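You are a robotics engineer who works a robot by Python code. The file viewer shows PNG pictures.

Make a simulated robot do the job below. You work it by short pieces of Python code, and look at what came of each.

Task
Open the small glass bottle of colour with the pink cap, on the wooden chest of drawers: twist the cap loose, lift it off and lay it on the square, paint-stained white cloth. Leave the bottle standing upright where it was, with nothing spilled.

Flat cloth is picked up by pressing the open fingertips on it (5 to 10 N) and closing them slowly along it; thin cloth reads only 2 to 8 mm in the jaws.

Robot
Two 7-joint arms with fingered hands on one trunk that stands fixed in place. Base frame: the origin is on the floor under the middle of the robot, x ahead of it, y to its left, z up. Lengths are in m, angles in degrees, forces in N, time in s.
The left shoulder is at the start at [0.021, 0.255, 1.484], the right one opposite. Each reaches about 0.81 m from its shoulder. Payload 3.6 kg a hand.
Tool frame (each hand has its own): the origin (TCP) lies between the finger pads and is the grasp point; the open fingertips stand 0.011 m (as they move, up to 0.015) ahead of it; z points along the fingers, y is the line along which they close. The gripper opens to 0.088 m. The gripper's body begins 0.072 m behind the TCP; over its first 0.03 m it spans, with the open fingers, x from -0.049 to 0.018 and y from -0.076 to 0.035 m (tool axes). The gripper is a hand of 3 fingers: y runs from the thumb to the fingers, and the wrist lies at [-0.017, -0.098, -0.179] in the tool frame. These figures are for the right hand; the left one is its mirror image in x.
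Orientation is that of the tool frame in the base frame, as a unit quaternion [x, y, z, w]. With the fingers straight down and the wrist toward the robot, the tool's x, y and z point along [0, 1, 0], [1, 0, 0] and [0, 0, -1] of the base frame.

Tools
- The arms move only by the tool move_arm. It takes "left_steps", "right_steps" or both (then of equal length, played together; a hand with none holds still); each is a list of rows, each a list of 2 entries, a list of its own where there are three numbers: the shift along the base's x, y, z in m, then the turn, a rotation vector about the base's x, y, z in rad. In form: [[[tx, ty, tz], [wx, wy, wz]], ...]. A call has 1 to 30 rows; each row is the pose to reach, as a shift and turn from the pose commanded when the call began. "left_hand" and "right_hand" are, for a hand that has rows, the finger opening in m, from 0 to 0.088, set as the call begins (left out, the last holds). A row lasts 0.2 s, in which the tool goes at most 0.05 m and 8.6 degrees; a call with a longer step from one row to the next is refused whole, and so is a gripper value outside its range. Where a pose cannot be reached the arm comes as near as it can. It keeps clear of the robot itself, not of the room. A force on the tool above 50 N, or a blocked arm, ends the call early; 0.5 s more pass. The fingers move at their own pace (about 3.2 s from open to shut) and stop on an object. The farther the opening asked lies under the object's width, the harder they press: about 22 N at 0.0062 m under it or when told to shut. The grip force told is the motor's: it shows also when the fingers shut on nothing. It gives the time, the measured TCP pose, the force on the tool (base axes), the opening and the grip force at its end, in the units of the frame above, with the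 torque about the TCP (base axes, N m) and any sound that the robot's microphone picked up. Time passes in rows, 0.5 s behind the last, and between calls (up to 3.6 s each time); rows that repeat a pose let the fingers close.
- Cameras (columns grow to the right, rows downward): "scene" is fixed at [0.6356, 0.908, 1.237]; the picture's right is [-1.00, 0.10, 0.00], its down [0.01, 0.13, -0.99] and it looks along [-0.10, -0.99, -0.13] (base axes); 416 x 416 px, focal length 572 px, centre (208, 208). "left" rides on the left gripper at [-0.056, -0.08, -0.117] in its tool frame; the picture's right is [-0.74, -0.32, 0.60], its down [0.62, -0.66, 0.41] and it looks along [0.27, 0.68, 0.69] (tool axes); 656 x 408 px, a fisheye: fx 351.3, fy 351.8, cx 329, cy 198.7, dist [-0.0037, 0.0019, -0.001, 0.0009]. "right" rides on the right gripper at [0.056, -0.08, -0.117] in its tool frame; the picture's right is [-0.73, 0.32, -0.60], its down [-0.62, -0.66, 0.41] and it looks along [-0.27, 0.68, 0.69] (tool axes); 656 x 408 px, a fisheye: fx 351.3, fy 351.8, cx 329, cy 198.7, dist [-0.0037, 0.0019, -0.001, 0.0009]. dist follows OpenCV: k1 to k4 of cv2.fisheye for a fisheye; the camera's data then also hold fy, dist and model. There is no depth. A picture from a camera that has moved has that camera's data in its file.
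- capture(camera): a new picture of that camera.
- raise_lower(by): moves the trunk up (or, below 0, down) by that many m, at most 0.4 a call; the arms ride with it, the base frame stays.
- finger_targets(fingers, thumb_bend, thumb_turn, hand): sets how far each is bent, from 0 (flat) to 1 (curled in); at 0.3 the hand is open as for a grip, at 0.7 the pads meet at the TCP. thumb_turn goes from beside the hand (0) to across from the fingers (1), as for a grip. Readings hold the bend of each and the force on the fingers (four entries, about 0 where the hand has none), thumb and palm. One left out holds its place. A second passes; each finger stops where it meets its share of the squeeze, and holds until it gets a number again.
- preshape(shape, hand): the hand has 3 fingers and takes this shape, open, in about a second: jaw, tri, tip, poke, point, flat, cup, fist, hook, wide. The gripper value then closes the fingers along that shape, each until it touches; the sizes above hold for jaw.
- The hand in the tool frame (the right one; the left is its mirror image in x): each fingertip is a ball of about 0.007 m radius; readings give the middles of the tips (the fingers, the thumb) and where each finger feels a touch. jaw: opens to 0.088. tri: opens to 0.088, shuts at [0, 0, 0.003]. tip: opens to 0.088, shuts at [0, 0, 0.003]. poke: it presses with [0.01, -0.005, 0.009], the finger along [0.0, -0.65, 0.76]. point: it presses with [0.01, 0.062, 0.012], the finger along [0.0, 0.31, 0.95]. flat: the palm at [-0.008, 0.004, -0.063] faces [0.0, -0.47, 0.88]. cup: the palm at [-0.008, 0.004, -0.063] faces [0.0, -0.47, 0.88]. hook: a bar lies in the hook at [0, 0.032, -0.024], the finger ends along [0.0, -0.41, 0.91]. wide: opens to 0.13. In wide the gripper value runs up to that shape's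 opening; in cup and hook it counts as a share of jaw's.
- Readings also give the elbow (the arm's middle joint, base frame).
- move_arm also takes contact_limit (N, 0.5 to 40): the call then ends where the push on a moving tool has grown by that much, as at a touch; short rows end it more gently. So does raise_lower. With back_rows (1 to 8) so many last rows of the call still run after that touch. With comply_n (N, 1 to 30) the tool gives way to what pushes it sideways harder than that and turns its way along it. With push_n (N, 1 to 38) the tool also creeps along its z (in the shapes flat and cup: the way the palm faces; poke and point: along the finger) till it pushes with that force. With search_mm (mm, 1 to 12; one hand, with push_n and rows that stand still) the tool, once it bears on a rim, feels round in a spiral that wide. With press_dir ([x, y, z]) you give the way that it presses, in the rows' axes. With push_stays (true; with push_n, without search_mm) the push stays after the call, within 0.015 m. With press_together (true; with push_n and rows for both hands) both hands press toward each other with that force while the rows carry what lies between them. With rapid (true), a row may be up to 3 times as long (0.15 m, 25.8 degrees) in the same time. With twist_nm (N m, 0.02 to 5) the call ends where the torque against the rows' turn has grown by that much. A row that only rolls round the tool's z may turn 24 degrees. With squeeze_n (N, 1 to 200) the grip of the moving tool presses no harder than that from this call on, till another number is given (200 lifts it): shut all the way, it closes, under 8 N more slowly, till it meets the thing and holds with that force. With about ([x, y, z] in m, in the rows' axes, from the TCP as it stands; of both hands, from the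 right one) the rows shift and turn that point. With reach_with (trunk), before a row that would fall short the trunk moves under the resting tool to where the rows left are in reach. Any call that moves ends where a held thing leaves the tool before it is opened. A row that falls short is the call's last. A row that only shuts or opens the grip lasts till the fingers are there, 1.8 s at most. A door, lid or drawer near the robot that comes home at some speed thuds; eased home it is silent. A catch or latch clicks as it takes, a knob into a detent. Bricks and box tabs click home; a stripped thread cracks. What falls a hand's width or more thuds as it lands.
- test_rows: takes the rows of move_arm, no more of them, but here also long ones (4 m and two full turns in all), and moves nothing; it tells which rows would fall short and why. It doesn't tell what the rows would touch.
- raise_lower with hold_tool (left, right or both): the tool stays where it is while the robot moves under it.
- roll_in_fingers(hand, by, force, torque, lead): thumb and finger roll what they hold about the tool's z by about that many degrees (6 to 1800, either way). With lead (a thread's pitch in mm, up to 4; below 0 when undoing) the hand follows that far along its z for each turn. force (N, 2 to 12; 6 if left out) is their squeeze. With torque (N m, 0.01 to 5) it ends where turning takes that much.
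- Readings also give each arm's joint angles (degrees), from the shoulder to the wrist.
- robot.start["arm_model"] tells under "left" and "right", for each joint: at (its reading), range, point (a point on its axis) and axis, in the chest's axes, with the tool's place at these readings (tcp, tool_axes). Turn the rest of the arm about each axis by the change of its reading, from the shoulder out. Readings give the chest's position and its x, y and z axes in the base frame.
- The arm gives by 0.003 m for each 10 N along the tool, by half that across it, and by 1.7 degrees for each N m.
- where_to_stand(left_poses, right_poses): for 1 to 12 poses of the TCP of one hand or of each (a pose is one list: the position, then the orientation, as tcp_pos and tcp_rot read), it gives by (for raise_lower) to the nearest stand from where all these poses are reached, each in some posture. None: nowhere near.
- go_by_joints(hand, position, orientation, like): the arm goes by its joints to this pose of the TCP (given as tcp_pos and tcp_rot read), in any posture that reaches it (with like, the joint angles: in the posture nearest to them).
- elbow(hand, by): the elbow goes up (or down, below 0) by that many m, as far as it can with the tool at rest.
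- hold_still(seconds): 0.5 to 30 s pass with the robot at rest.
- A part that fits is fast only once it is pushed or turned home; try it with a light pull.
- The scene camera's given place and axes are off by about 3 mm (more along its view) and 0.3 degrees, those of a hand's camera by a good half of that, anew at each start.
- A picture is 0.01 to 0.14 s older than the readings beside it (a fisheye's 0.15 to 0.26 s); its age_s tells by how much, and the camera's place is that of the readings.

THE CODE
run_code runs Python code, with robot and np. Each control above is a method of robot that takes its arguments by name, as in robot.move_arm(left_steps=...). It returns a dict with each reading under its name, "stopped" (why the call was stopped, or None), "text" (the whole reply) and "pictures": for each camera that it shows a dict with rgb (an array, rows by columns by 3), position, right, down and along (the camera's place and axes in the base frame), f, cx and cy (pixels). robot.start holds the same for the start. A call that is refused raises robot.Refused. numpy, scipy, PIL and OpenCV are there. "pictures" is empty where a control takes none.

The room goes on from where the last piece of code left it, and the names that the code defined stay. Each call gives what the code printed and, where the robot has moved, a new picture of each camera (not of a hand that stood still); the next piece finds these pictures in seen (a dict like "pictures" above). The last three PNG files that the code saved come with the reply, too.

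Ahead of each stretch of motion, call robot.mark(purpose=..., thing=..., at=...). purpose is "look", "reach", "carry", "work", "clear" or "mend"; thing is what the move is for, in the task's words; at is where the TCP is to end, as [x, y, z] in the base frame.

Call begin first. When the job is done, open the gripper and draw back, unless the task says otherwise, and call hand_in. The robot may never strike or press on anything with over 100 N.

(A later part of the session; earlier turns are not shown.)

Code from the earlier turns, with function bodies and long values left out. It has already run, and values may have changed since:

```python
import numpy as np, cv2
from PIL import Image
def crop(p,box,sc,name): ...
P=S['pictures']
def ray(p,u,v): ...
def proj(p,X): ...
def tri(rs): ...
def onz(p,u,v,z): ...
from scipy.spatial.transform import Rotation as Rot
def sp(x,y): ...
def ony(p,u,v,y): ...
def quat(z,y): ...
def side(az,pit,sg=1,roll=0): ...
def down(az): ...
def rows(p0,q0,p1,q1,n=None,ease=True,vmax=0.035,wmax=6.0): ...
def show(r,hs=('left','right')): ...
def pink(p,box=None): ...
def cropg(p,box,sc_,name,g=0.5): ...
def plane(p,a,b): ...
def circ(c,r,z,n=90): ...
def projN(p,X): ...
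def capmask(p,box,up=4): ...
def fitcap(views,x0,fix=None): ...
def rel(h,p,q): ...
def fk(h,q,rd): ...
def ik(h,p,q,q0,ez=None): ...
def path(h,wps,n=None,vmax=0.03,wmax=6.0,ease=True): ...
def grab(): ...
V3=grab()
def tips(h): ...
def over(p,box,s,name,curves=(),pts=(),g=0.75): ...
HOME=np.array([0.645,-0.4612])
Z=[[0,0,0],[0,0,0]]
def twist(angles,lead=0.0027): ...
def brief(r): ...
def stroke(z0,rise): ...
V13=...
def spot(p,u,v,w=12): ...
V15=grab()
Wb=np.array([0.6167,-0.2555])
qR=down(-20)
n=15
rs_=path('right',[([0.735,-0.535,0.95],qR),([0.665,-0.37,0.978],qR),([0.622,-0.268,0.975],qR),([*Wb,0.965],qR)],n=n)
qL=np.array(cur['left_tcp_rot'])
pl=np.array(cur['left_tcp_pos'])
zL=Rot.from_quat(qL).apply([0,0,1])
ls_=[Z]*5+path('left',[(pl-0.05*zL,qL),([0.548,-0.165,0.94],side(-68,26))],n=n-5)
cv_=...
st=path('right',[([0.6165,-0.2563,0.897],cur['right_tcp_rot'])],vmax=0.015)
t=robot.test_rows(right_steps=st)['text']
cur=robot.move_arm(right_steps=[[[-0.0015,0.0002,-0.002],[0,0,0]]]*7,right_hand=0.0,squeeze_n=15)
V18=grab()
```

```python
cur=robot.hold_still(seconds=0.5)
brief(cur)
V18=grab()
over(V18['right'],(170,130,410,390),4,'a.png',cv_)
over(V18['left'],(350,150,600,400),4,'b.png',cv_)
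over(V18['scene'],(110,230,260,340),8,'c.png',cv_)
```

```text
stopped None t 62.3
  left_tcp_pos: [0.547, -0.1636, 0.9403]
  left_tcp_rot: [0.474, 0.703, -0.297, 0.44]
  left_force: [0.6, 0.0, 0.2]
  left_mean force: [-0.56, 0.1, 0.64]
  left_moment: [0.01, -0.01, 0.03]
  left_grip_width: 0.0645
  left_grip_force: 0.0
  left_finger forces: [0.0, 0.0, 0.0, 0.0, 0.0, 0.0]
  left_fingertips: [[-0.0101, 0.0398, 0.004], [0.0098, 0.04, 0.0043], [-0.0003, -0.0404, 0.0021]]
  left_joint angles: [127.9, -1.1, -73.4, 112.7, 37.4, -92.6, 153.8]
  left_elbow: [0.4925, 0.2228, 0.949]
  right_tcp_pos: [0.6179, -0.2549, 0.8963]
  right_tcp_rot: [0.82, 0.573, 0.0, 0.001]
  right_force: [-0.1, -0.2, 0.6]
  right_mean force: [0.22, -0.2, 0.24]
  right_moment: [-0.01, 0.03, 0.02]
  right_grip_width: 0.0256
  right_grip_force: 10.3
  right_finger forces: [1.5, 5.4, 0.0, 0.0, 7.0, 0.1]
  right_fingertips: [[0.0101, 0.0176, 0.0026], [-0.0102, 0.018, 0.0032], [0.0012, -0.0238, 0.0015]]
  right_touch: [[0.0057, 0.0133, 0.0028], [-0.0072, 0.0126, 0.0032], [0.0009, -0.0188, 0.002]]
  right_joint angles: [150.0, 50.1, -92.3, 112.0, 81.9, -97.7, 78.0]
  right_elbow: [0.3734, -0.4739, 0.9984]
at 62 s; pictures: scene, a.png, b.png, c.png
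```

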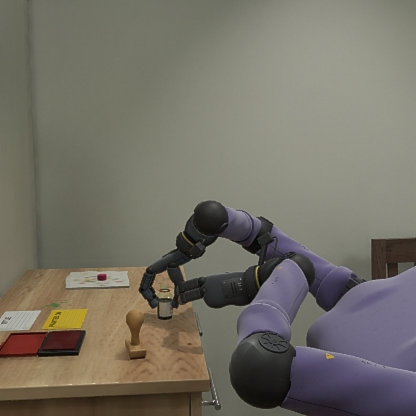

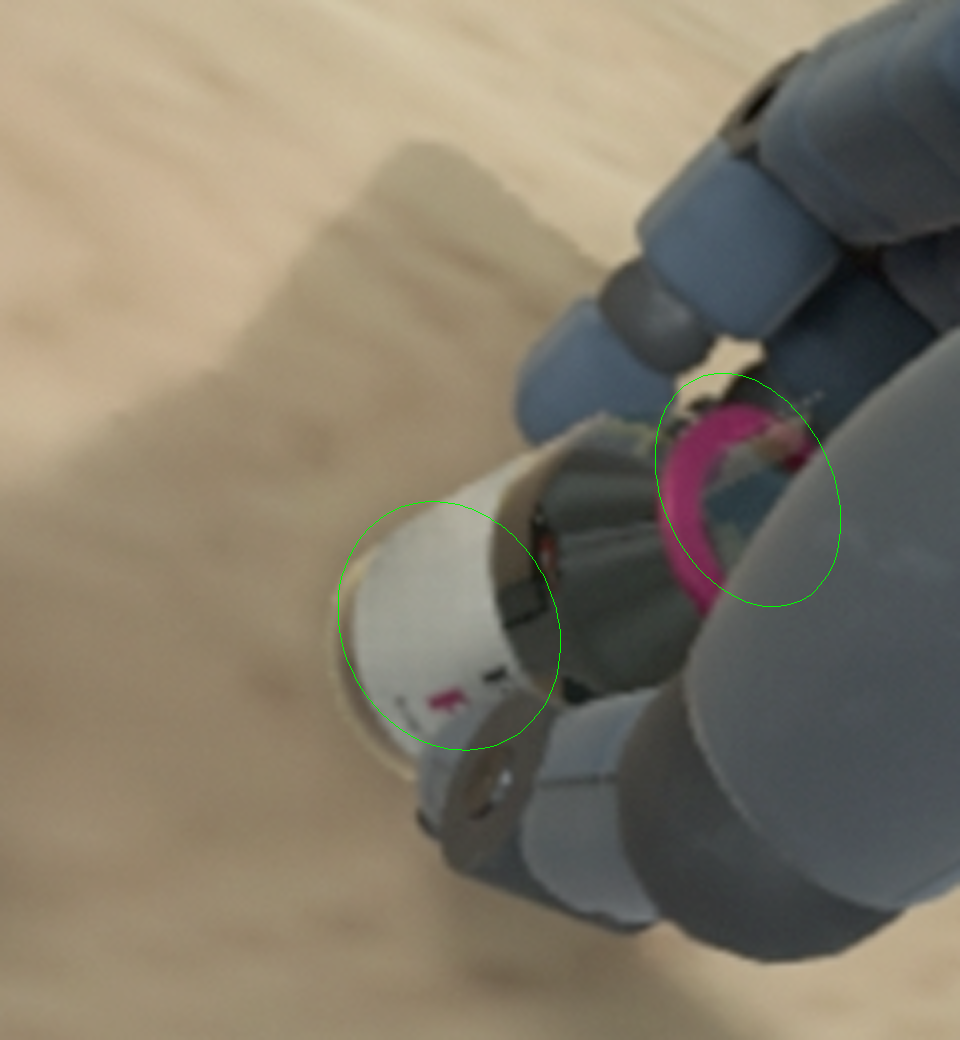

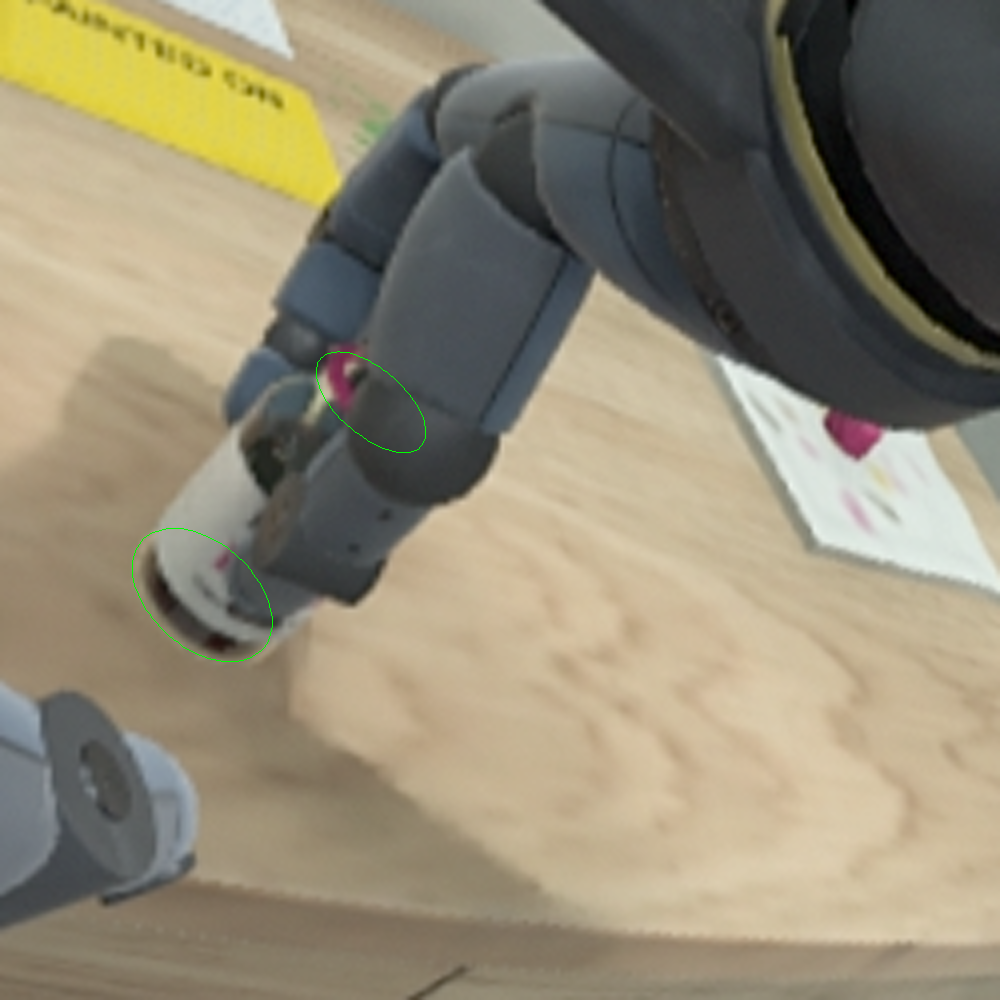

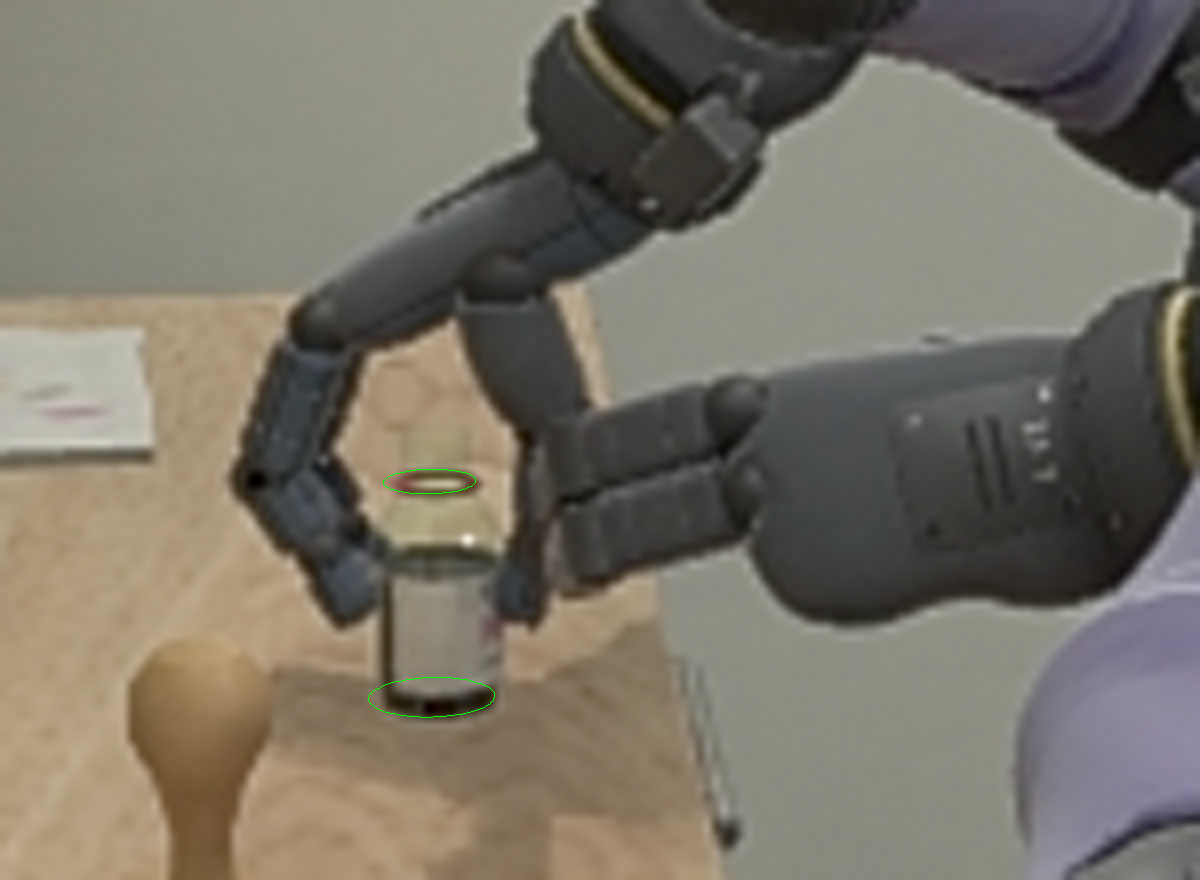

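```python
T=np.array([0.6467,-0.4612]);qR=np.array(cur['right_tcp_rot']);p=np.array(cur['right_tcp_pos'])
st=[[[0,0,0.002],[0,0,0]],[[0,0,0.007],[0,0,0]]]
n=14
for i in range(1,n+1):
    s=i/n;e=3*s*s-2*s**3
    st.append([[float((T[0]-p[0])*e),float((T[1]-p[1])*e),float(0.009+0.013*np.sin(np.pi*s)**0.7 if i<n else 0.008)],[0,0,0]])
st.append([[float(T[0]-p[0]),float(T[1]-p[1]),0.0035],[0,0,0]])
t=robot.test_rows(right_steps=st)['text'];print(t)
if t.startswith('every'):
    robot.mark(purpose='carry',thing='open glass bottle, back to where it was',at=[*T,0.8963])
    cur=robot.move_arm(right_steps=st)
    brief(cur)
    V19=grab()
    cv_=[circ(HOME,0.012,0.918),circ(HOME,0.0165,0.860)]
    over(V19['right'],(170,130,410,390),4,'a.png',cv_)
    over(V19['left'],(460,200,640,380),5,'b.png',cv_)
    over(V19['scene'],(120,230,190,300),12,'c.png',cv_)
```

```text
every row is in reach
right fingertips at the last pose, as now bent (base frame): [[0.665, -0.458, 0.896], [0.658, -0.477, 0.896], [0.622, -0.452, 0.897]]
stopped None t 66.2
  left_tcp_pos: [0.5468, -0.1636, 0.9405]
  left_tcp_rot: [0.474, 0.703, -0.297, 0.44]
  left_force: [0.7, 0.5, 0.8]
  left_moment: [-0.01, 0.0, -0.02]
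  left_grip_width: 0.0645
  left_grip_force: 0.1
  left_finger forces: [0.0, 0.0, 0.0, 0.0, 0.0, 0.0]
  left_fingertips: [[-0.0101, 0.0398, 0.004], [0.0098, 0.04, 0.0043], [-0.0003, -0.0404, 0.0021]]
  left_joint angles: [127.7, -1.0, -73.6, 112.8, 37.3, -92.5, 153.9]
  left_elbow: [0.4894, 0.2203, 0.9458]
  right_tcp_pos: [0.6446, -0.4591, 0.898]
  right_tcp_rot: [0.82, 0.573, 0.0, 0.001]
  right_force: [0.1, -0.7, 0.2]
  right_moment: [0.02, 0.0, -0.02]
  right_grip_width: 0.0241
  right_grip_force: 15.0
  right_finger forces: [3.5, 10.5, 0.0, 0.0, 13.4, 0.0]
  right_fingertips: [[0.0099, 0.0176, 0.003], [-0.0096, 0.017, 0.003], [0.0, -0.0232, 0.0019]]
  right_touch: [[0.0071, 0.0135, 0.0026], [-0.0066, 0.0131, 0.003], [0.0014, -0.0185, 0.0022]]
  right_joint angles: [148.2, 69.6, -92.7, 94.8, 77.4, -89.5, 42.2]
  right_elbow: [0.3036, -0.5381, 0.9499]
  right joints allow a turn about the tool's z of: [100.0, -110.0]
at 66 s; pictures: scene, right, a.png, b.png, c.png
```

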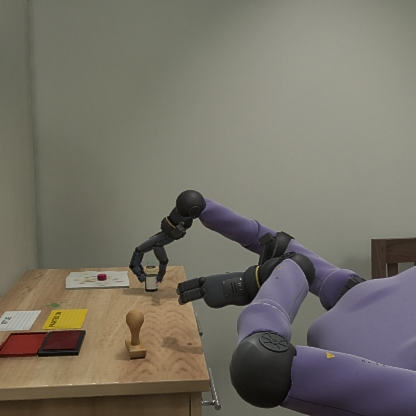

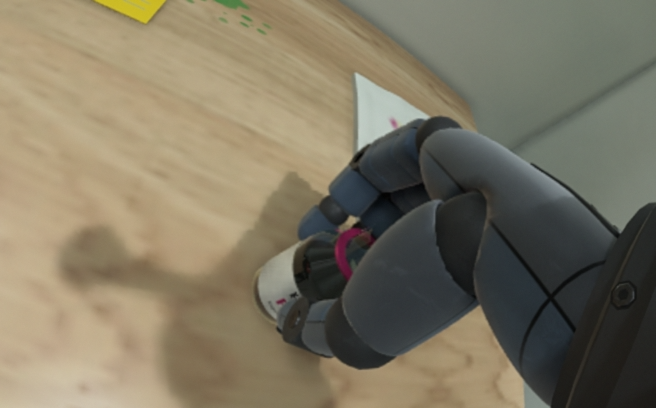

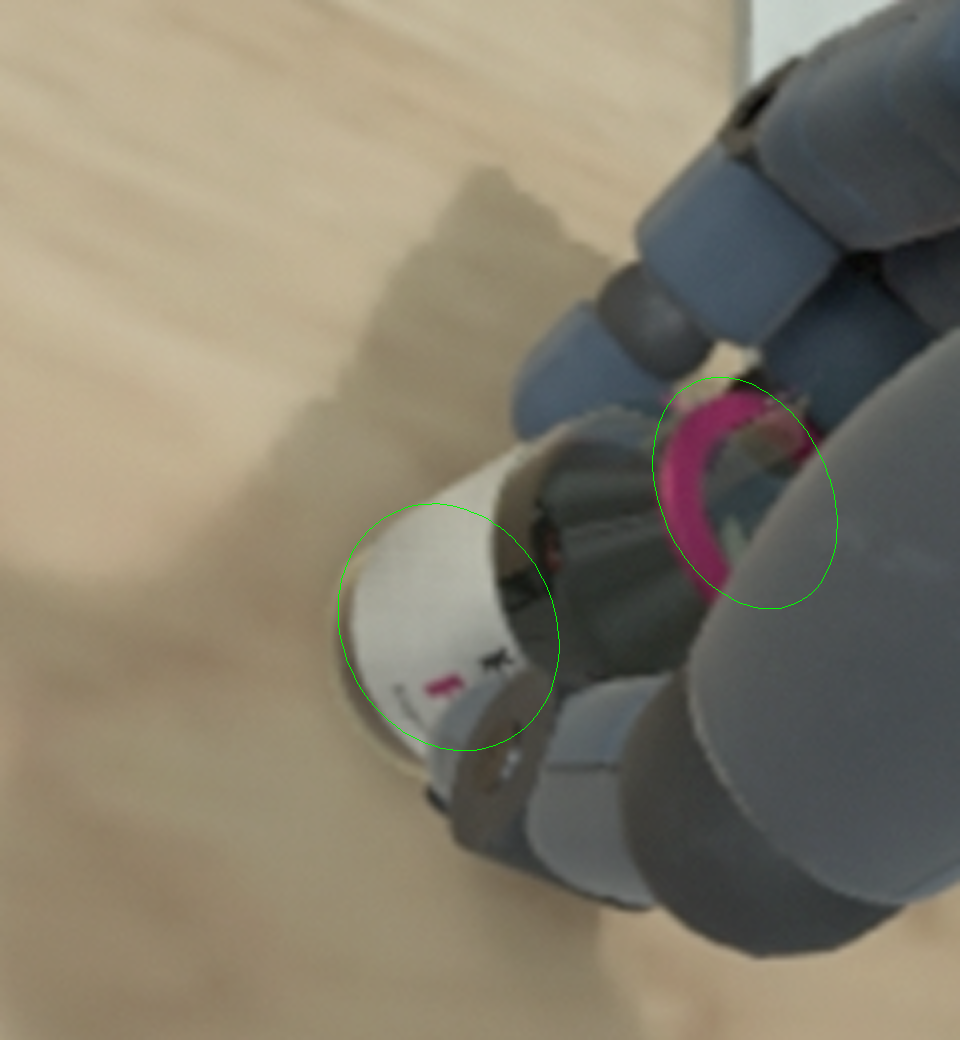

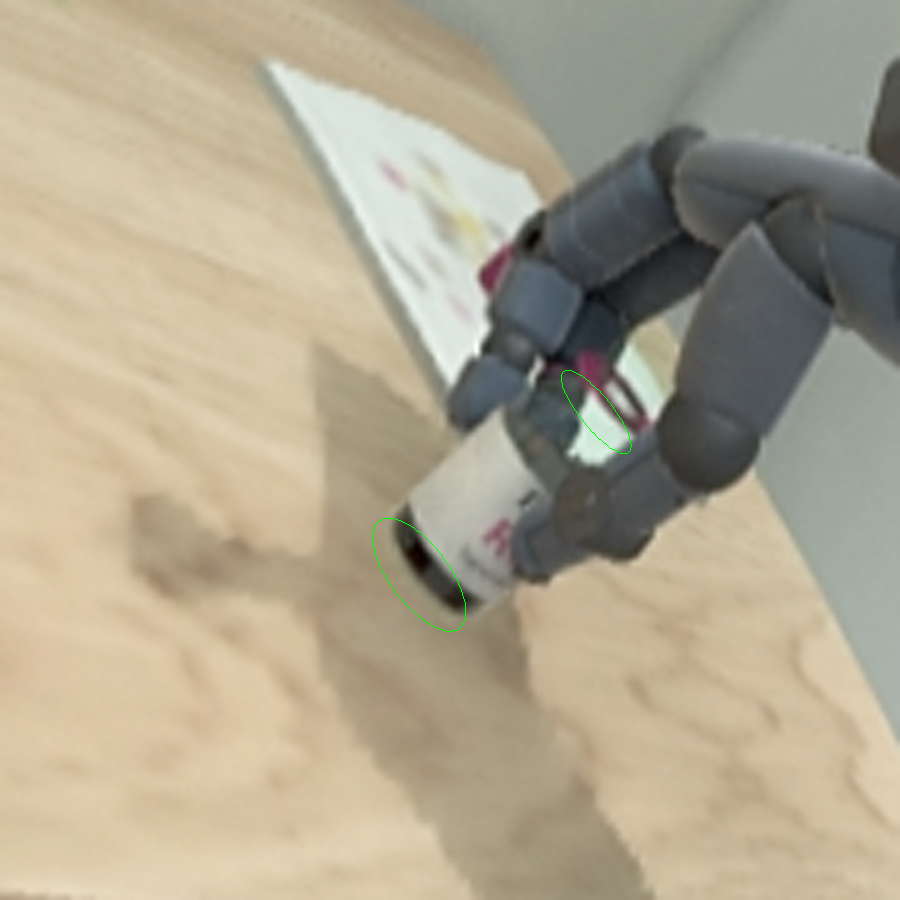

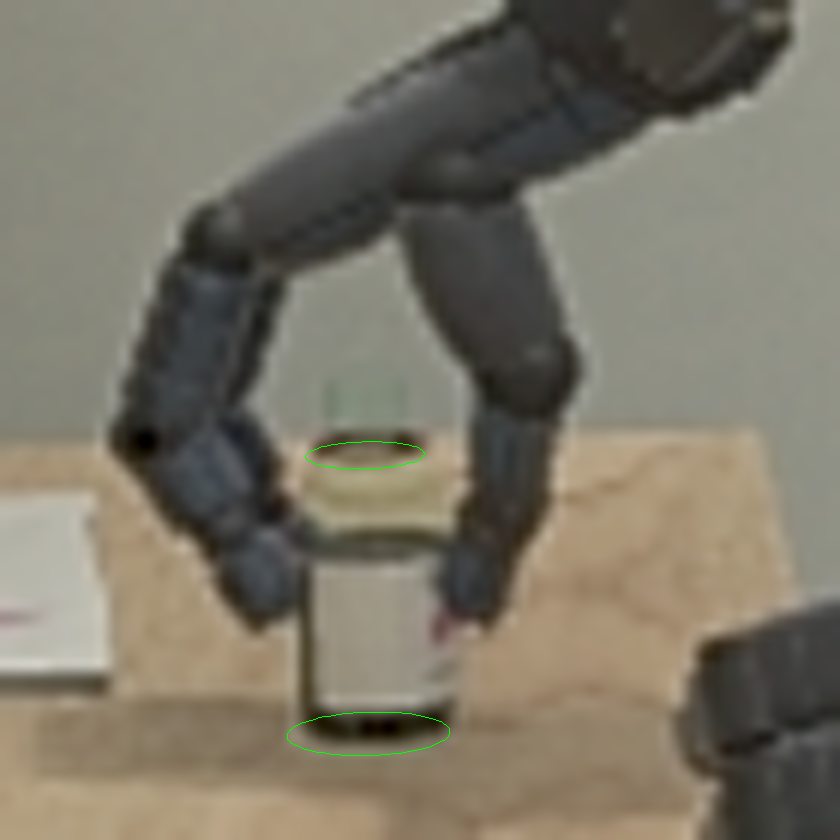

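```python
cur=robot.move_arm(right_steps=[[[0.0017,-0.0013,-z],[0,0,0]] for z in (0.0005,0.0015,0.0025,0.0033,0.004,0.0047)],contact_limit=2)
brief(cur)
V20=grab()
over(V20['left'],(460,200,640,380),5,'b.png',cv_)
over(V20['scene'],(120,230,190,300),12,'c.png',cv_)
```

```text
stopped stopped in row 6 (right hand): the force on the tool changed by as much as was asked; the commanded pose now lies on the row's line, as far along as the tool got t 67.9
  left_tcp_pos: [0.5468, -0.1636, 0.9403]
  left_tcp_rot: [0.474, 0.703, -0.297, 0.439]
  left_force: [-0.2, 1.0, 0.3]
  left_moment: [0.0, 0.03, 0.02]
  left_grip_width: 0.0645
  left_grip_force: 0.0
  left_finger forces: [0.0, 0.1, 0.0, 0.1, 0.0, 0.0]
  left_fingertips: [[-0.0101, 0.0398, 0.004], [0.0098, 0.04, 0.0043], [-0.0003, -0.0404, 0.0021]]
  left_joint angles: [127.6, -1.0, -73.6, 112.8, 37.3, -92.5, 153.9]
  left_elbow: [0.4903, 0.2223, 0.9489]
  right_tcp_pos: [0.6474, -0.4617, 0.8962]
  right_tcp_rot: [0.82, 0.572, 0.0, 0.001]
  right_force: [0.9, -1.2, 0.9]
  right_moment: [0.01, -0.01, 0.01]
  right_grip_width: 0.0241
  right_grip_force: 15.5
  right_finger forces: [3.4, 10.6, 0.0, 0.0, 13.6, 0.0]
  right_fingertips: [[0.0099, 0.0176, 0.003], [-0.0096, 0.017, 0.003], [0.0, -0.0232, 0.0019]]
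  right_touch: [[0.0073, 0.0128, 0.0032], [-0.0069, 0.0129, 0.0018], [0.0004, -0.0181, 0.0017]]
  right_joint angles: [147.7, 69.6, -92.6, 94.5, 77.2, -89.0, 41.9]
  right_elbow: [0.3054, -0.5399, 0.9453]
  right joints allow a turn about the tool's z of: [100.0, -100.0]
  stopped in row 6 (right hand): the force on the tool changed by as much as was asked; the commanded pose now lies on the row's line, as far along as the tool got
at 68 s; pictures: scene, b.png, c.png
```

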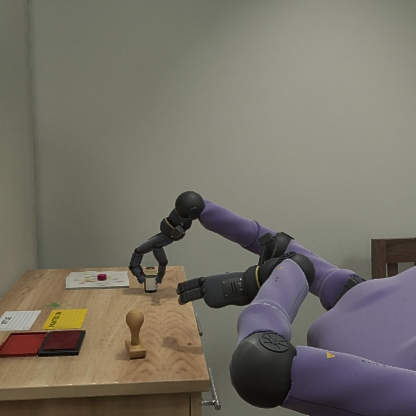

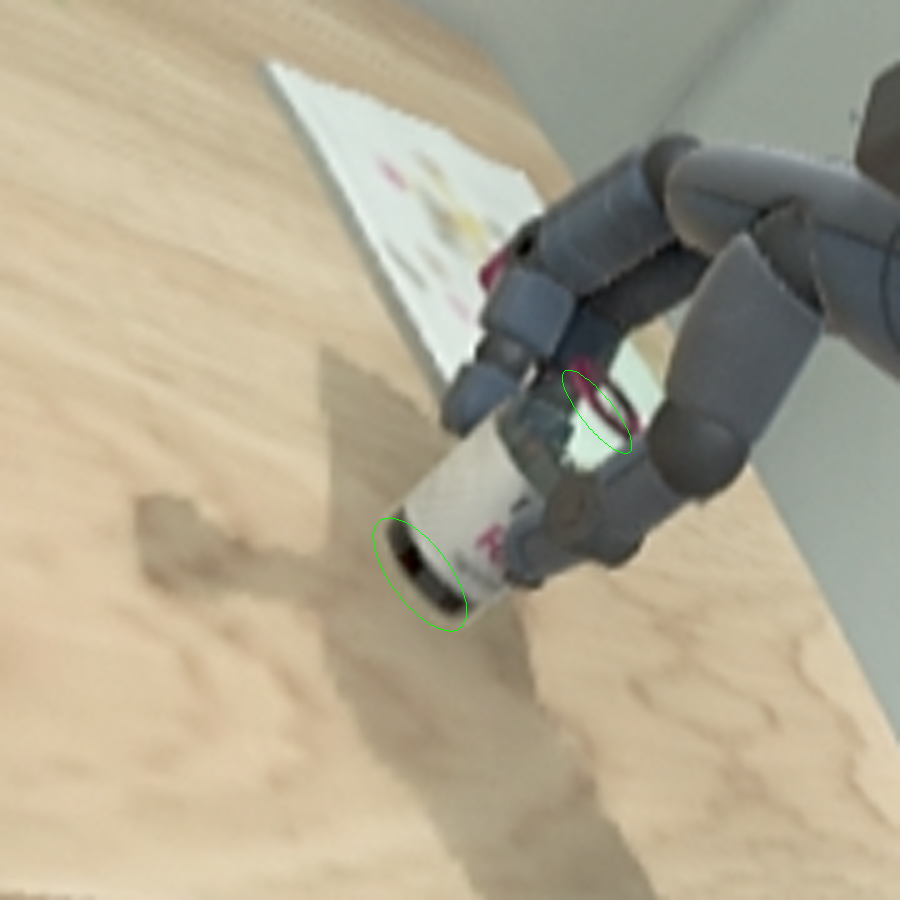

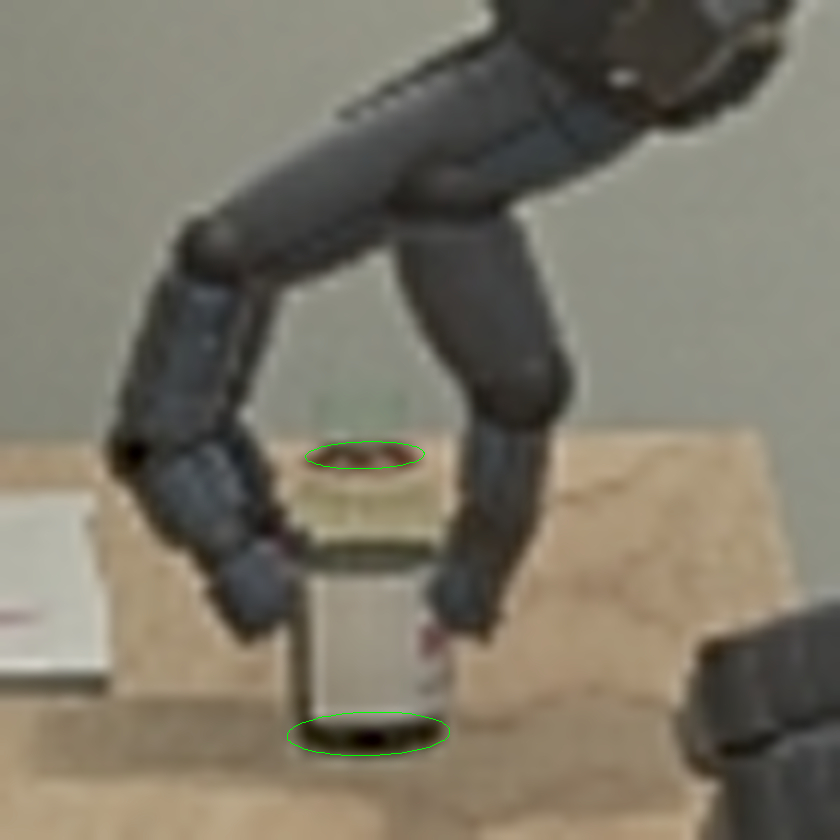

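```python
p=np.array(cur['right_tcp_pos']);qR=np.array(cur['right_tcp_rot'])
end=[0.575,-0.45,1.02]
st=[Z]*5+path('right',[([p[0],p[1],0.972],qR),([p[0]-0.015,p[1]+0.002,0.997],qR),(end,qR)],vmax=0.022)
t=robot.test_rows(right_steps=st)['text'];print(t)
if t.startswith('every'):
    robot.mark(purpose='clear',thing='open glass bottle',at=end)
    cur=robot.move_arm(right_steps=st,right_hand=0.08)
    brief(cur)
    V21=grab()
    over(V21['right'],(130,60,430,360),3,'a.png')
    over(V21['left'],(480,200,640,360),6,'b.png')
    a=np.vstack([np.asarray(v['rgb'])[250:305,55:195] for v in (P['scene'],V21['scene'])]).astype(np.uint8)
    Image.fromarray(cv2.resize(a,None,fx=8,fy=8,interpolation=cv2.INTER_CUBIC)).save('c.png')
```

```text
every row is in reach
right fingertips at the last pose, as now bent (base frame): [[0.593, -0.447, 1.017], [0.586, -0.466, 1.017], [0.552, -0.443, 1.018]]
stopped None t 72.1
  left_tcp_pos: [0.5467, -0.1636, 0.9404]
  left_tcp_rot: [0.474, 0.703, -0.297, 0.44]
  left_force: [-1.0, 0.0, -0.3]
  left_moment: [0.02, 0.0, -0.02]
  left_grip_width: 0.0645
  left_grip_force: 0.1
  left_finger forces: [0.1, 0.0, 0.1, 0.1, 0.0, 0.0]
  left_fingertips: [[-0.0101, 0.0398, 0.004], [0.0098, 0.04, 0.0043], [-0.0003, -0.0404, 0.0021]]
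  left_joint angles: [127.6, -1.0, -73.6, 112.8, 37.3, -92.4, 153.9]
  left_elbow: [0.4899, 0.2215, 0.9464]
  right_tcp_pos: [0.5724, -0.4495, 1.018]
  right_tcp_rot: [0.82, 0.572, 0.0, 0.001]
  right_force: [0.1, 0.2, 0.5]
  right_moment: [0.0, 0.01, -0.02]
  right_grip_width: 0.0793
  right_grip_force: 0.0
  right_finger forces: [0.0, 0.1, 0.0, 0.1, 0.0, 0.1]
  right_fingertips: [[0.0095, 0.0476, 0.0029], [-0.0104, 0.0475, 0.0028], [0.0002, -0.0478, 0.0024]]
  right_joint angles: [159.2, 65.2, -82.0, 90.6, 81.9, -109.8, 38.8]
  right_elbow: [0.299, -0.5257, 0.9871]
  right joints allow a turn about the tool's z of: [20.0, -90.0]
at 72 s; pictures: scene, right, a.png, b.png, c.png
```

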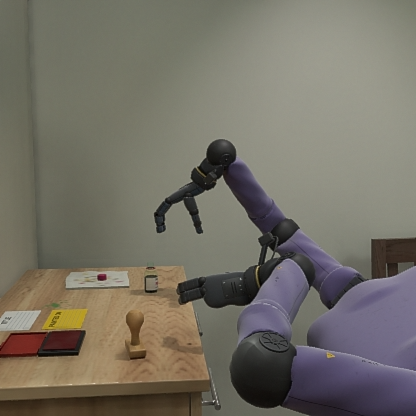

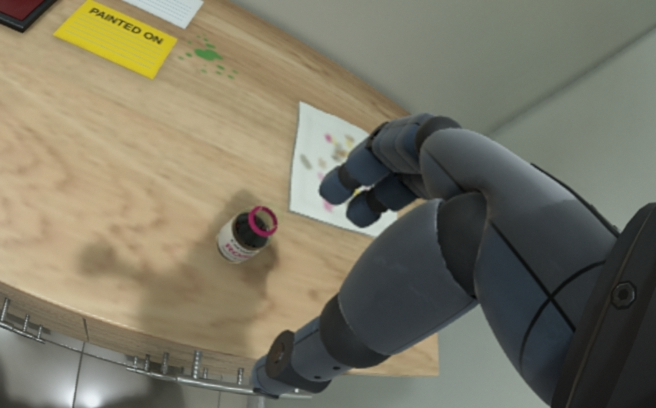

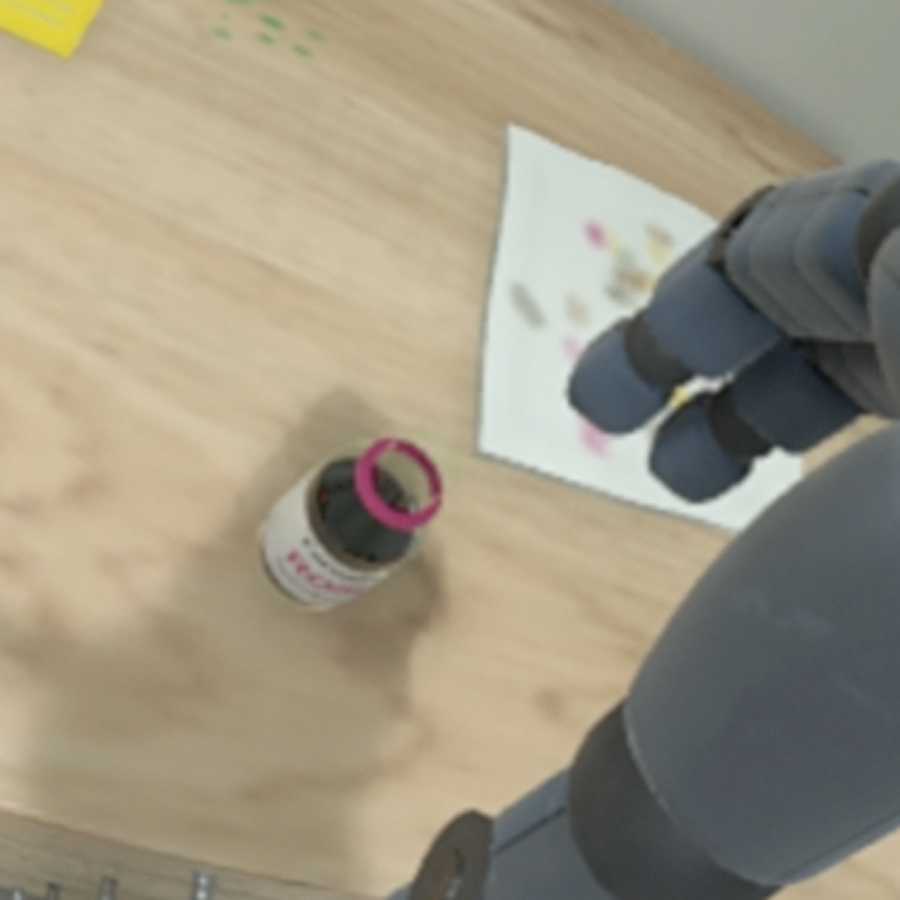

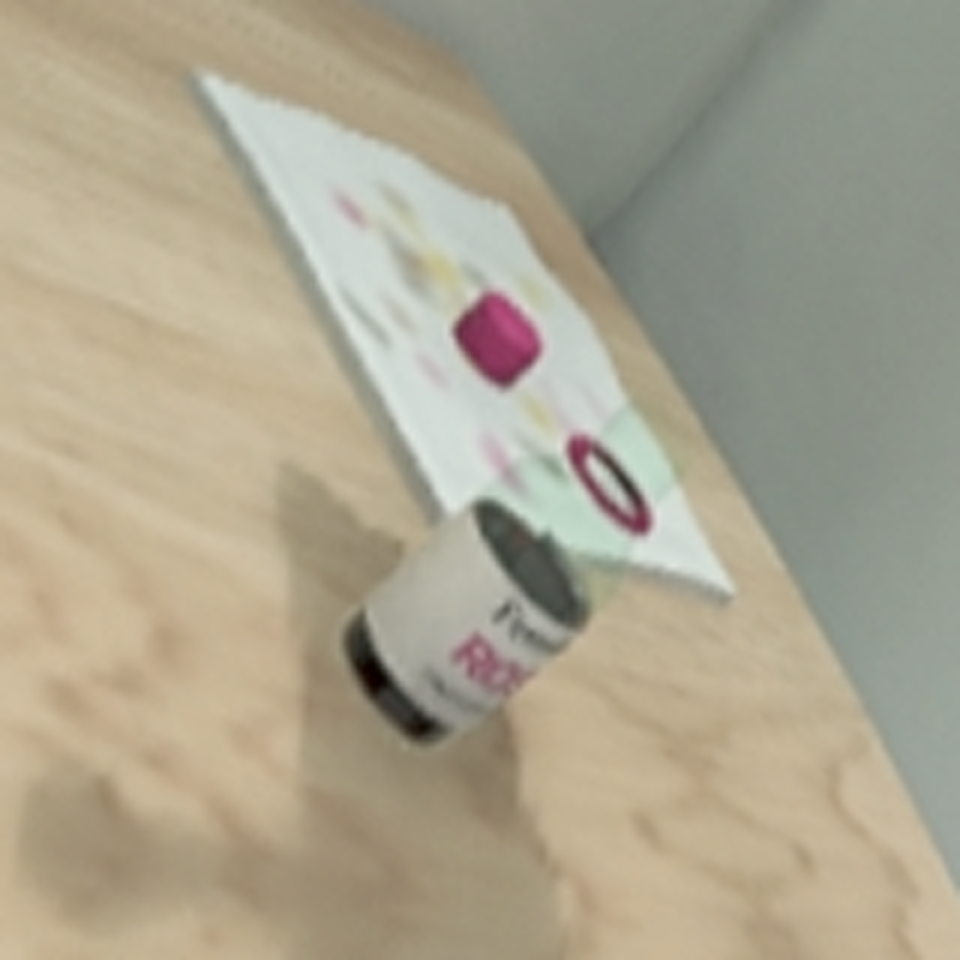

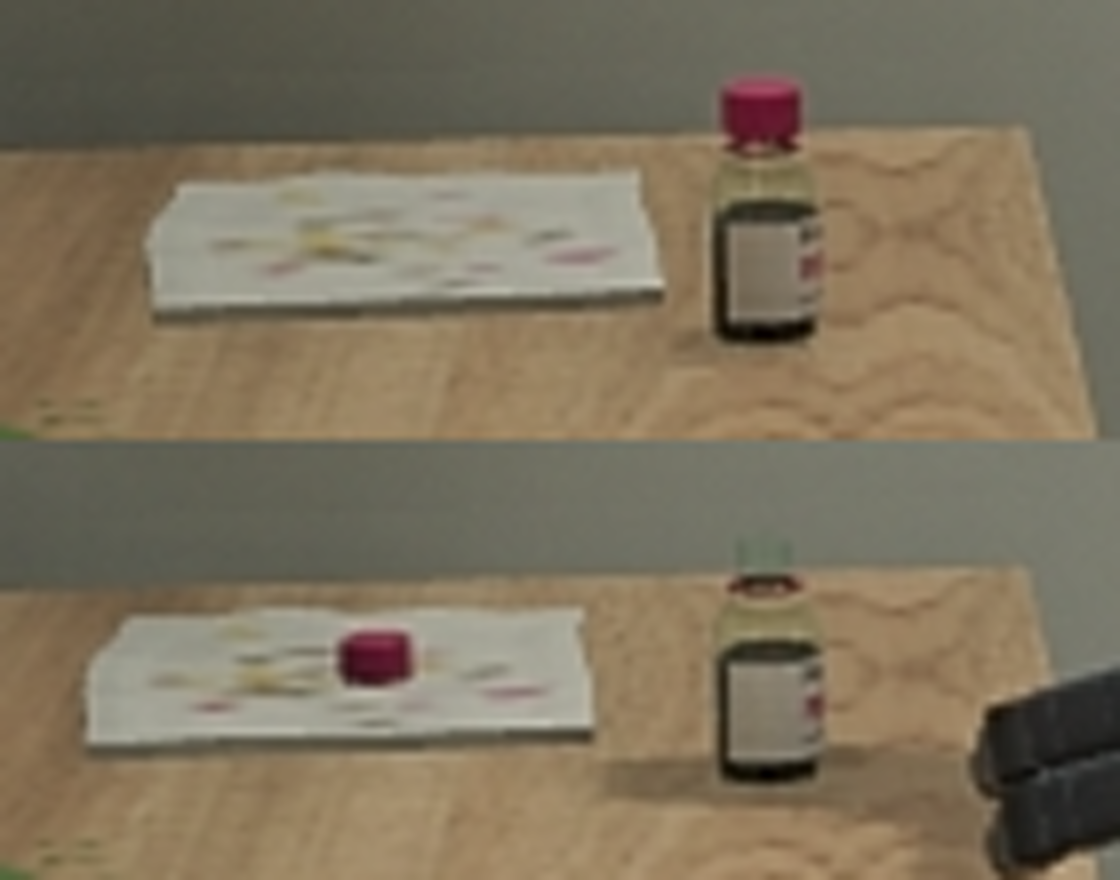

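Request:
hand_in()

```text
Handed in.
```

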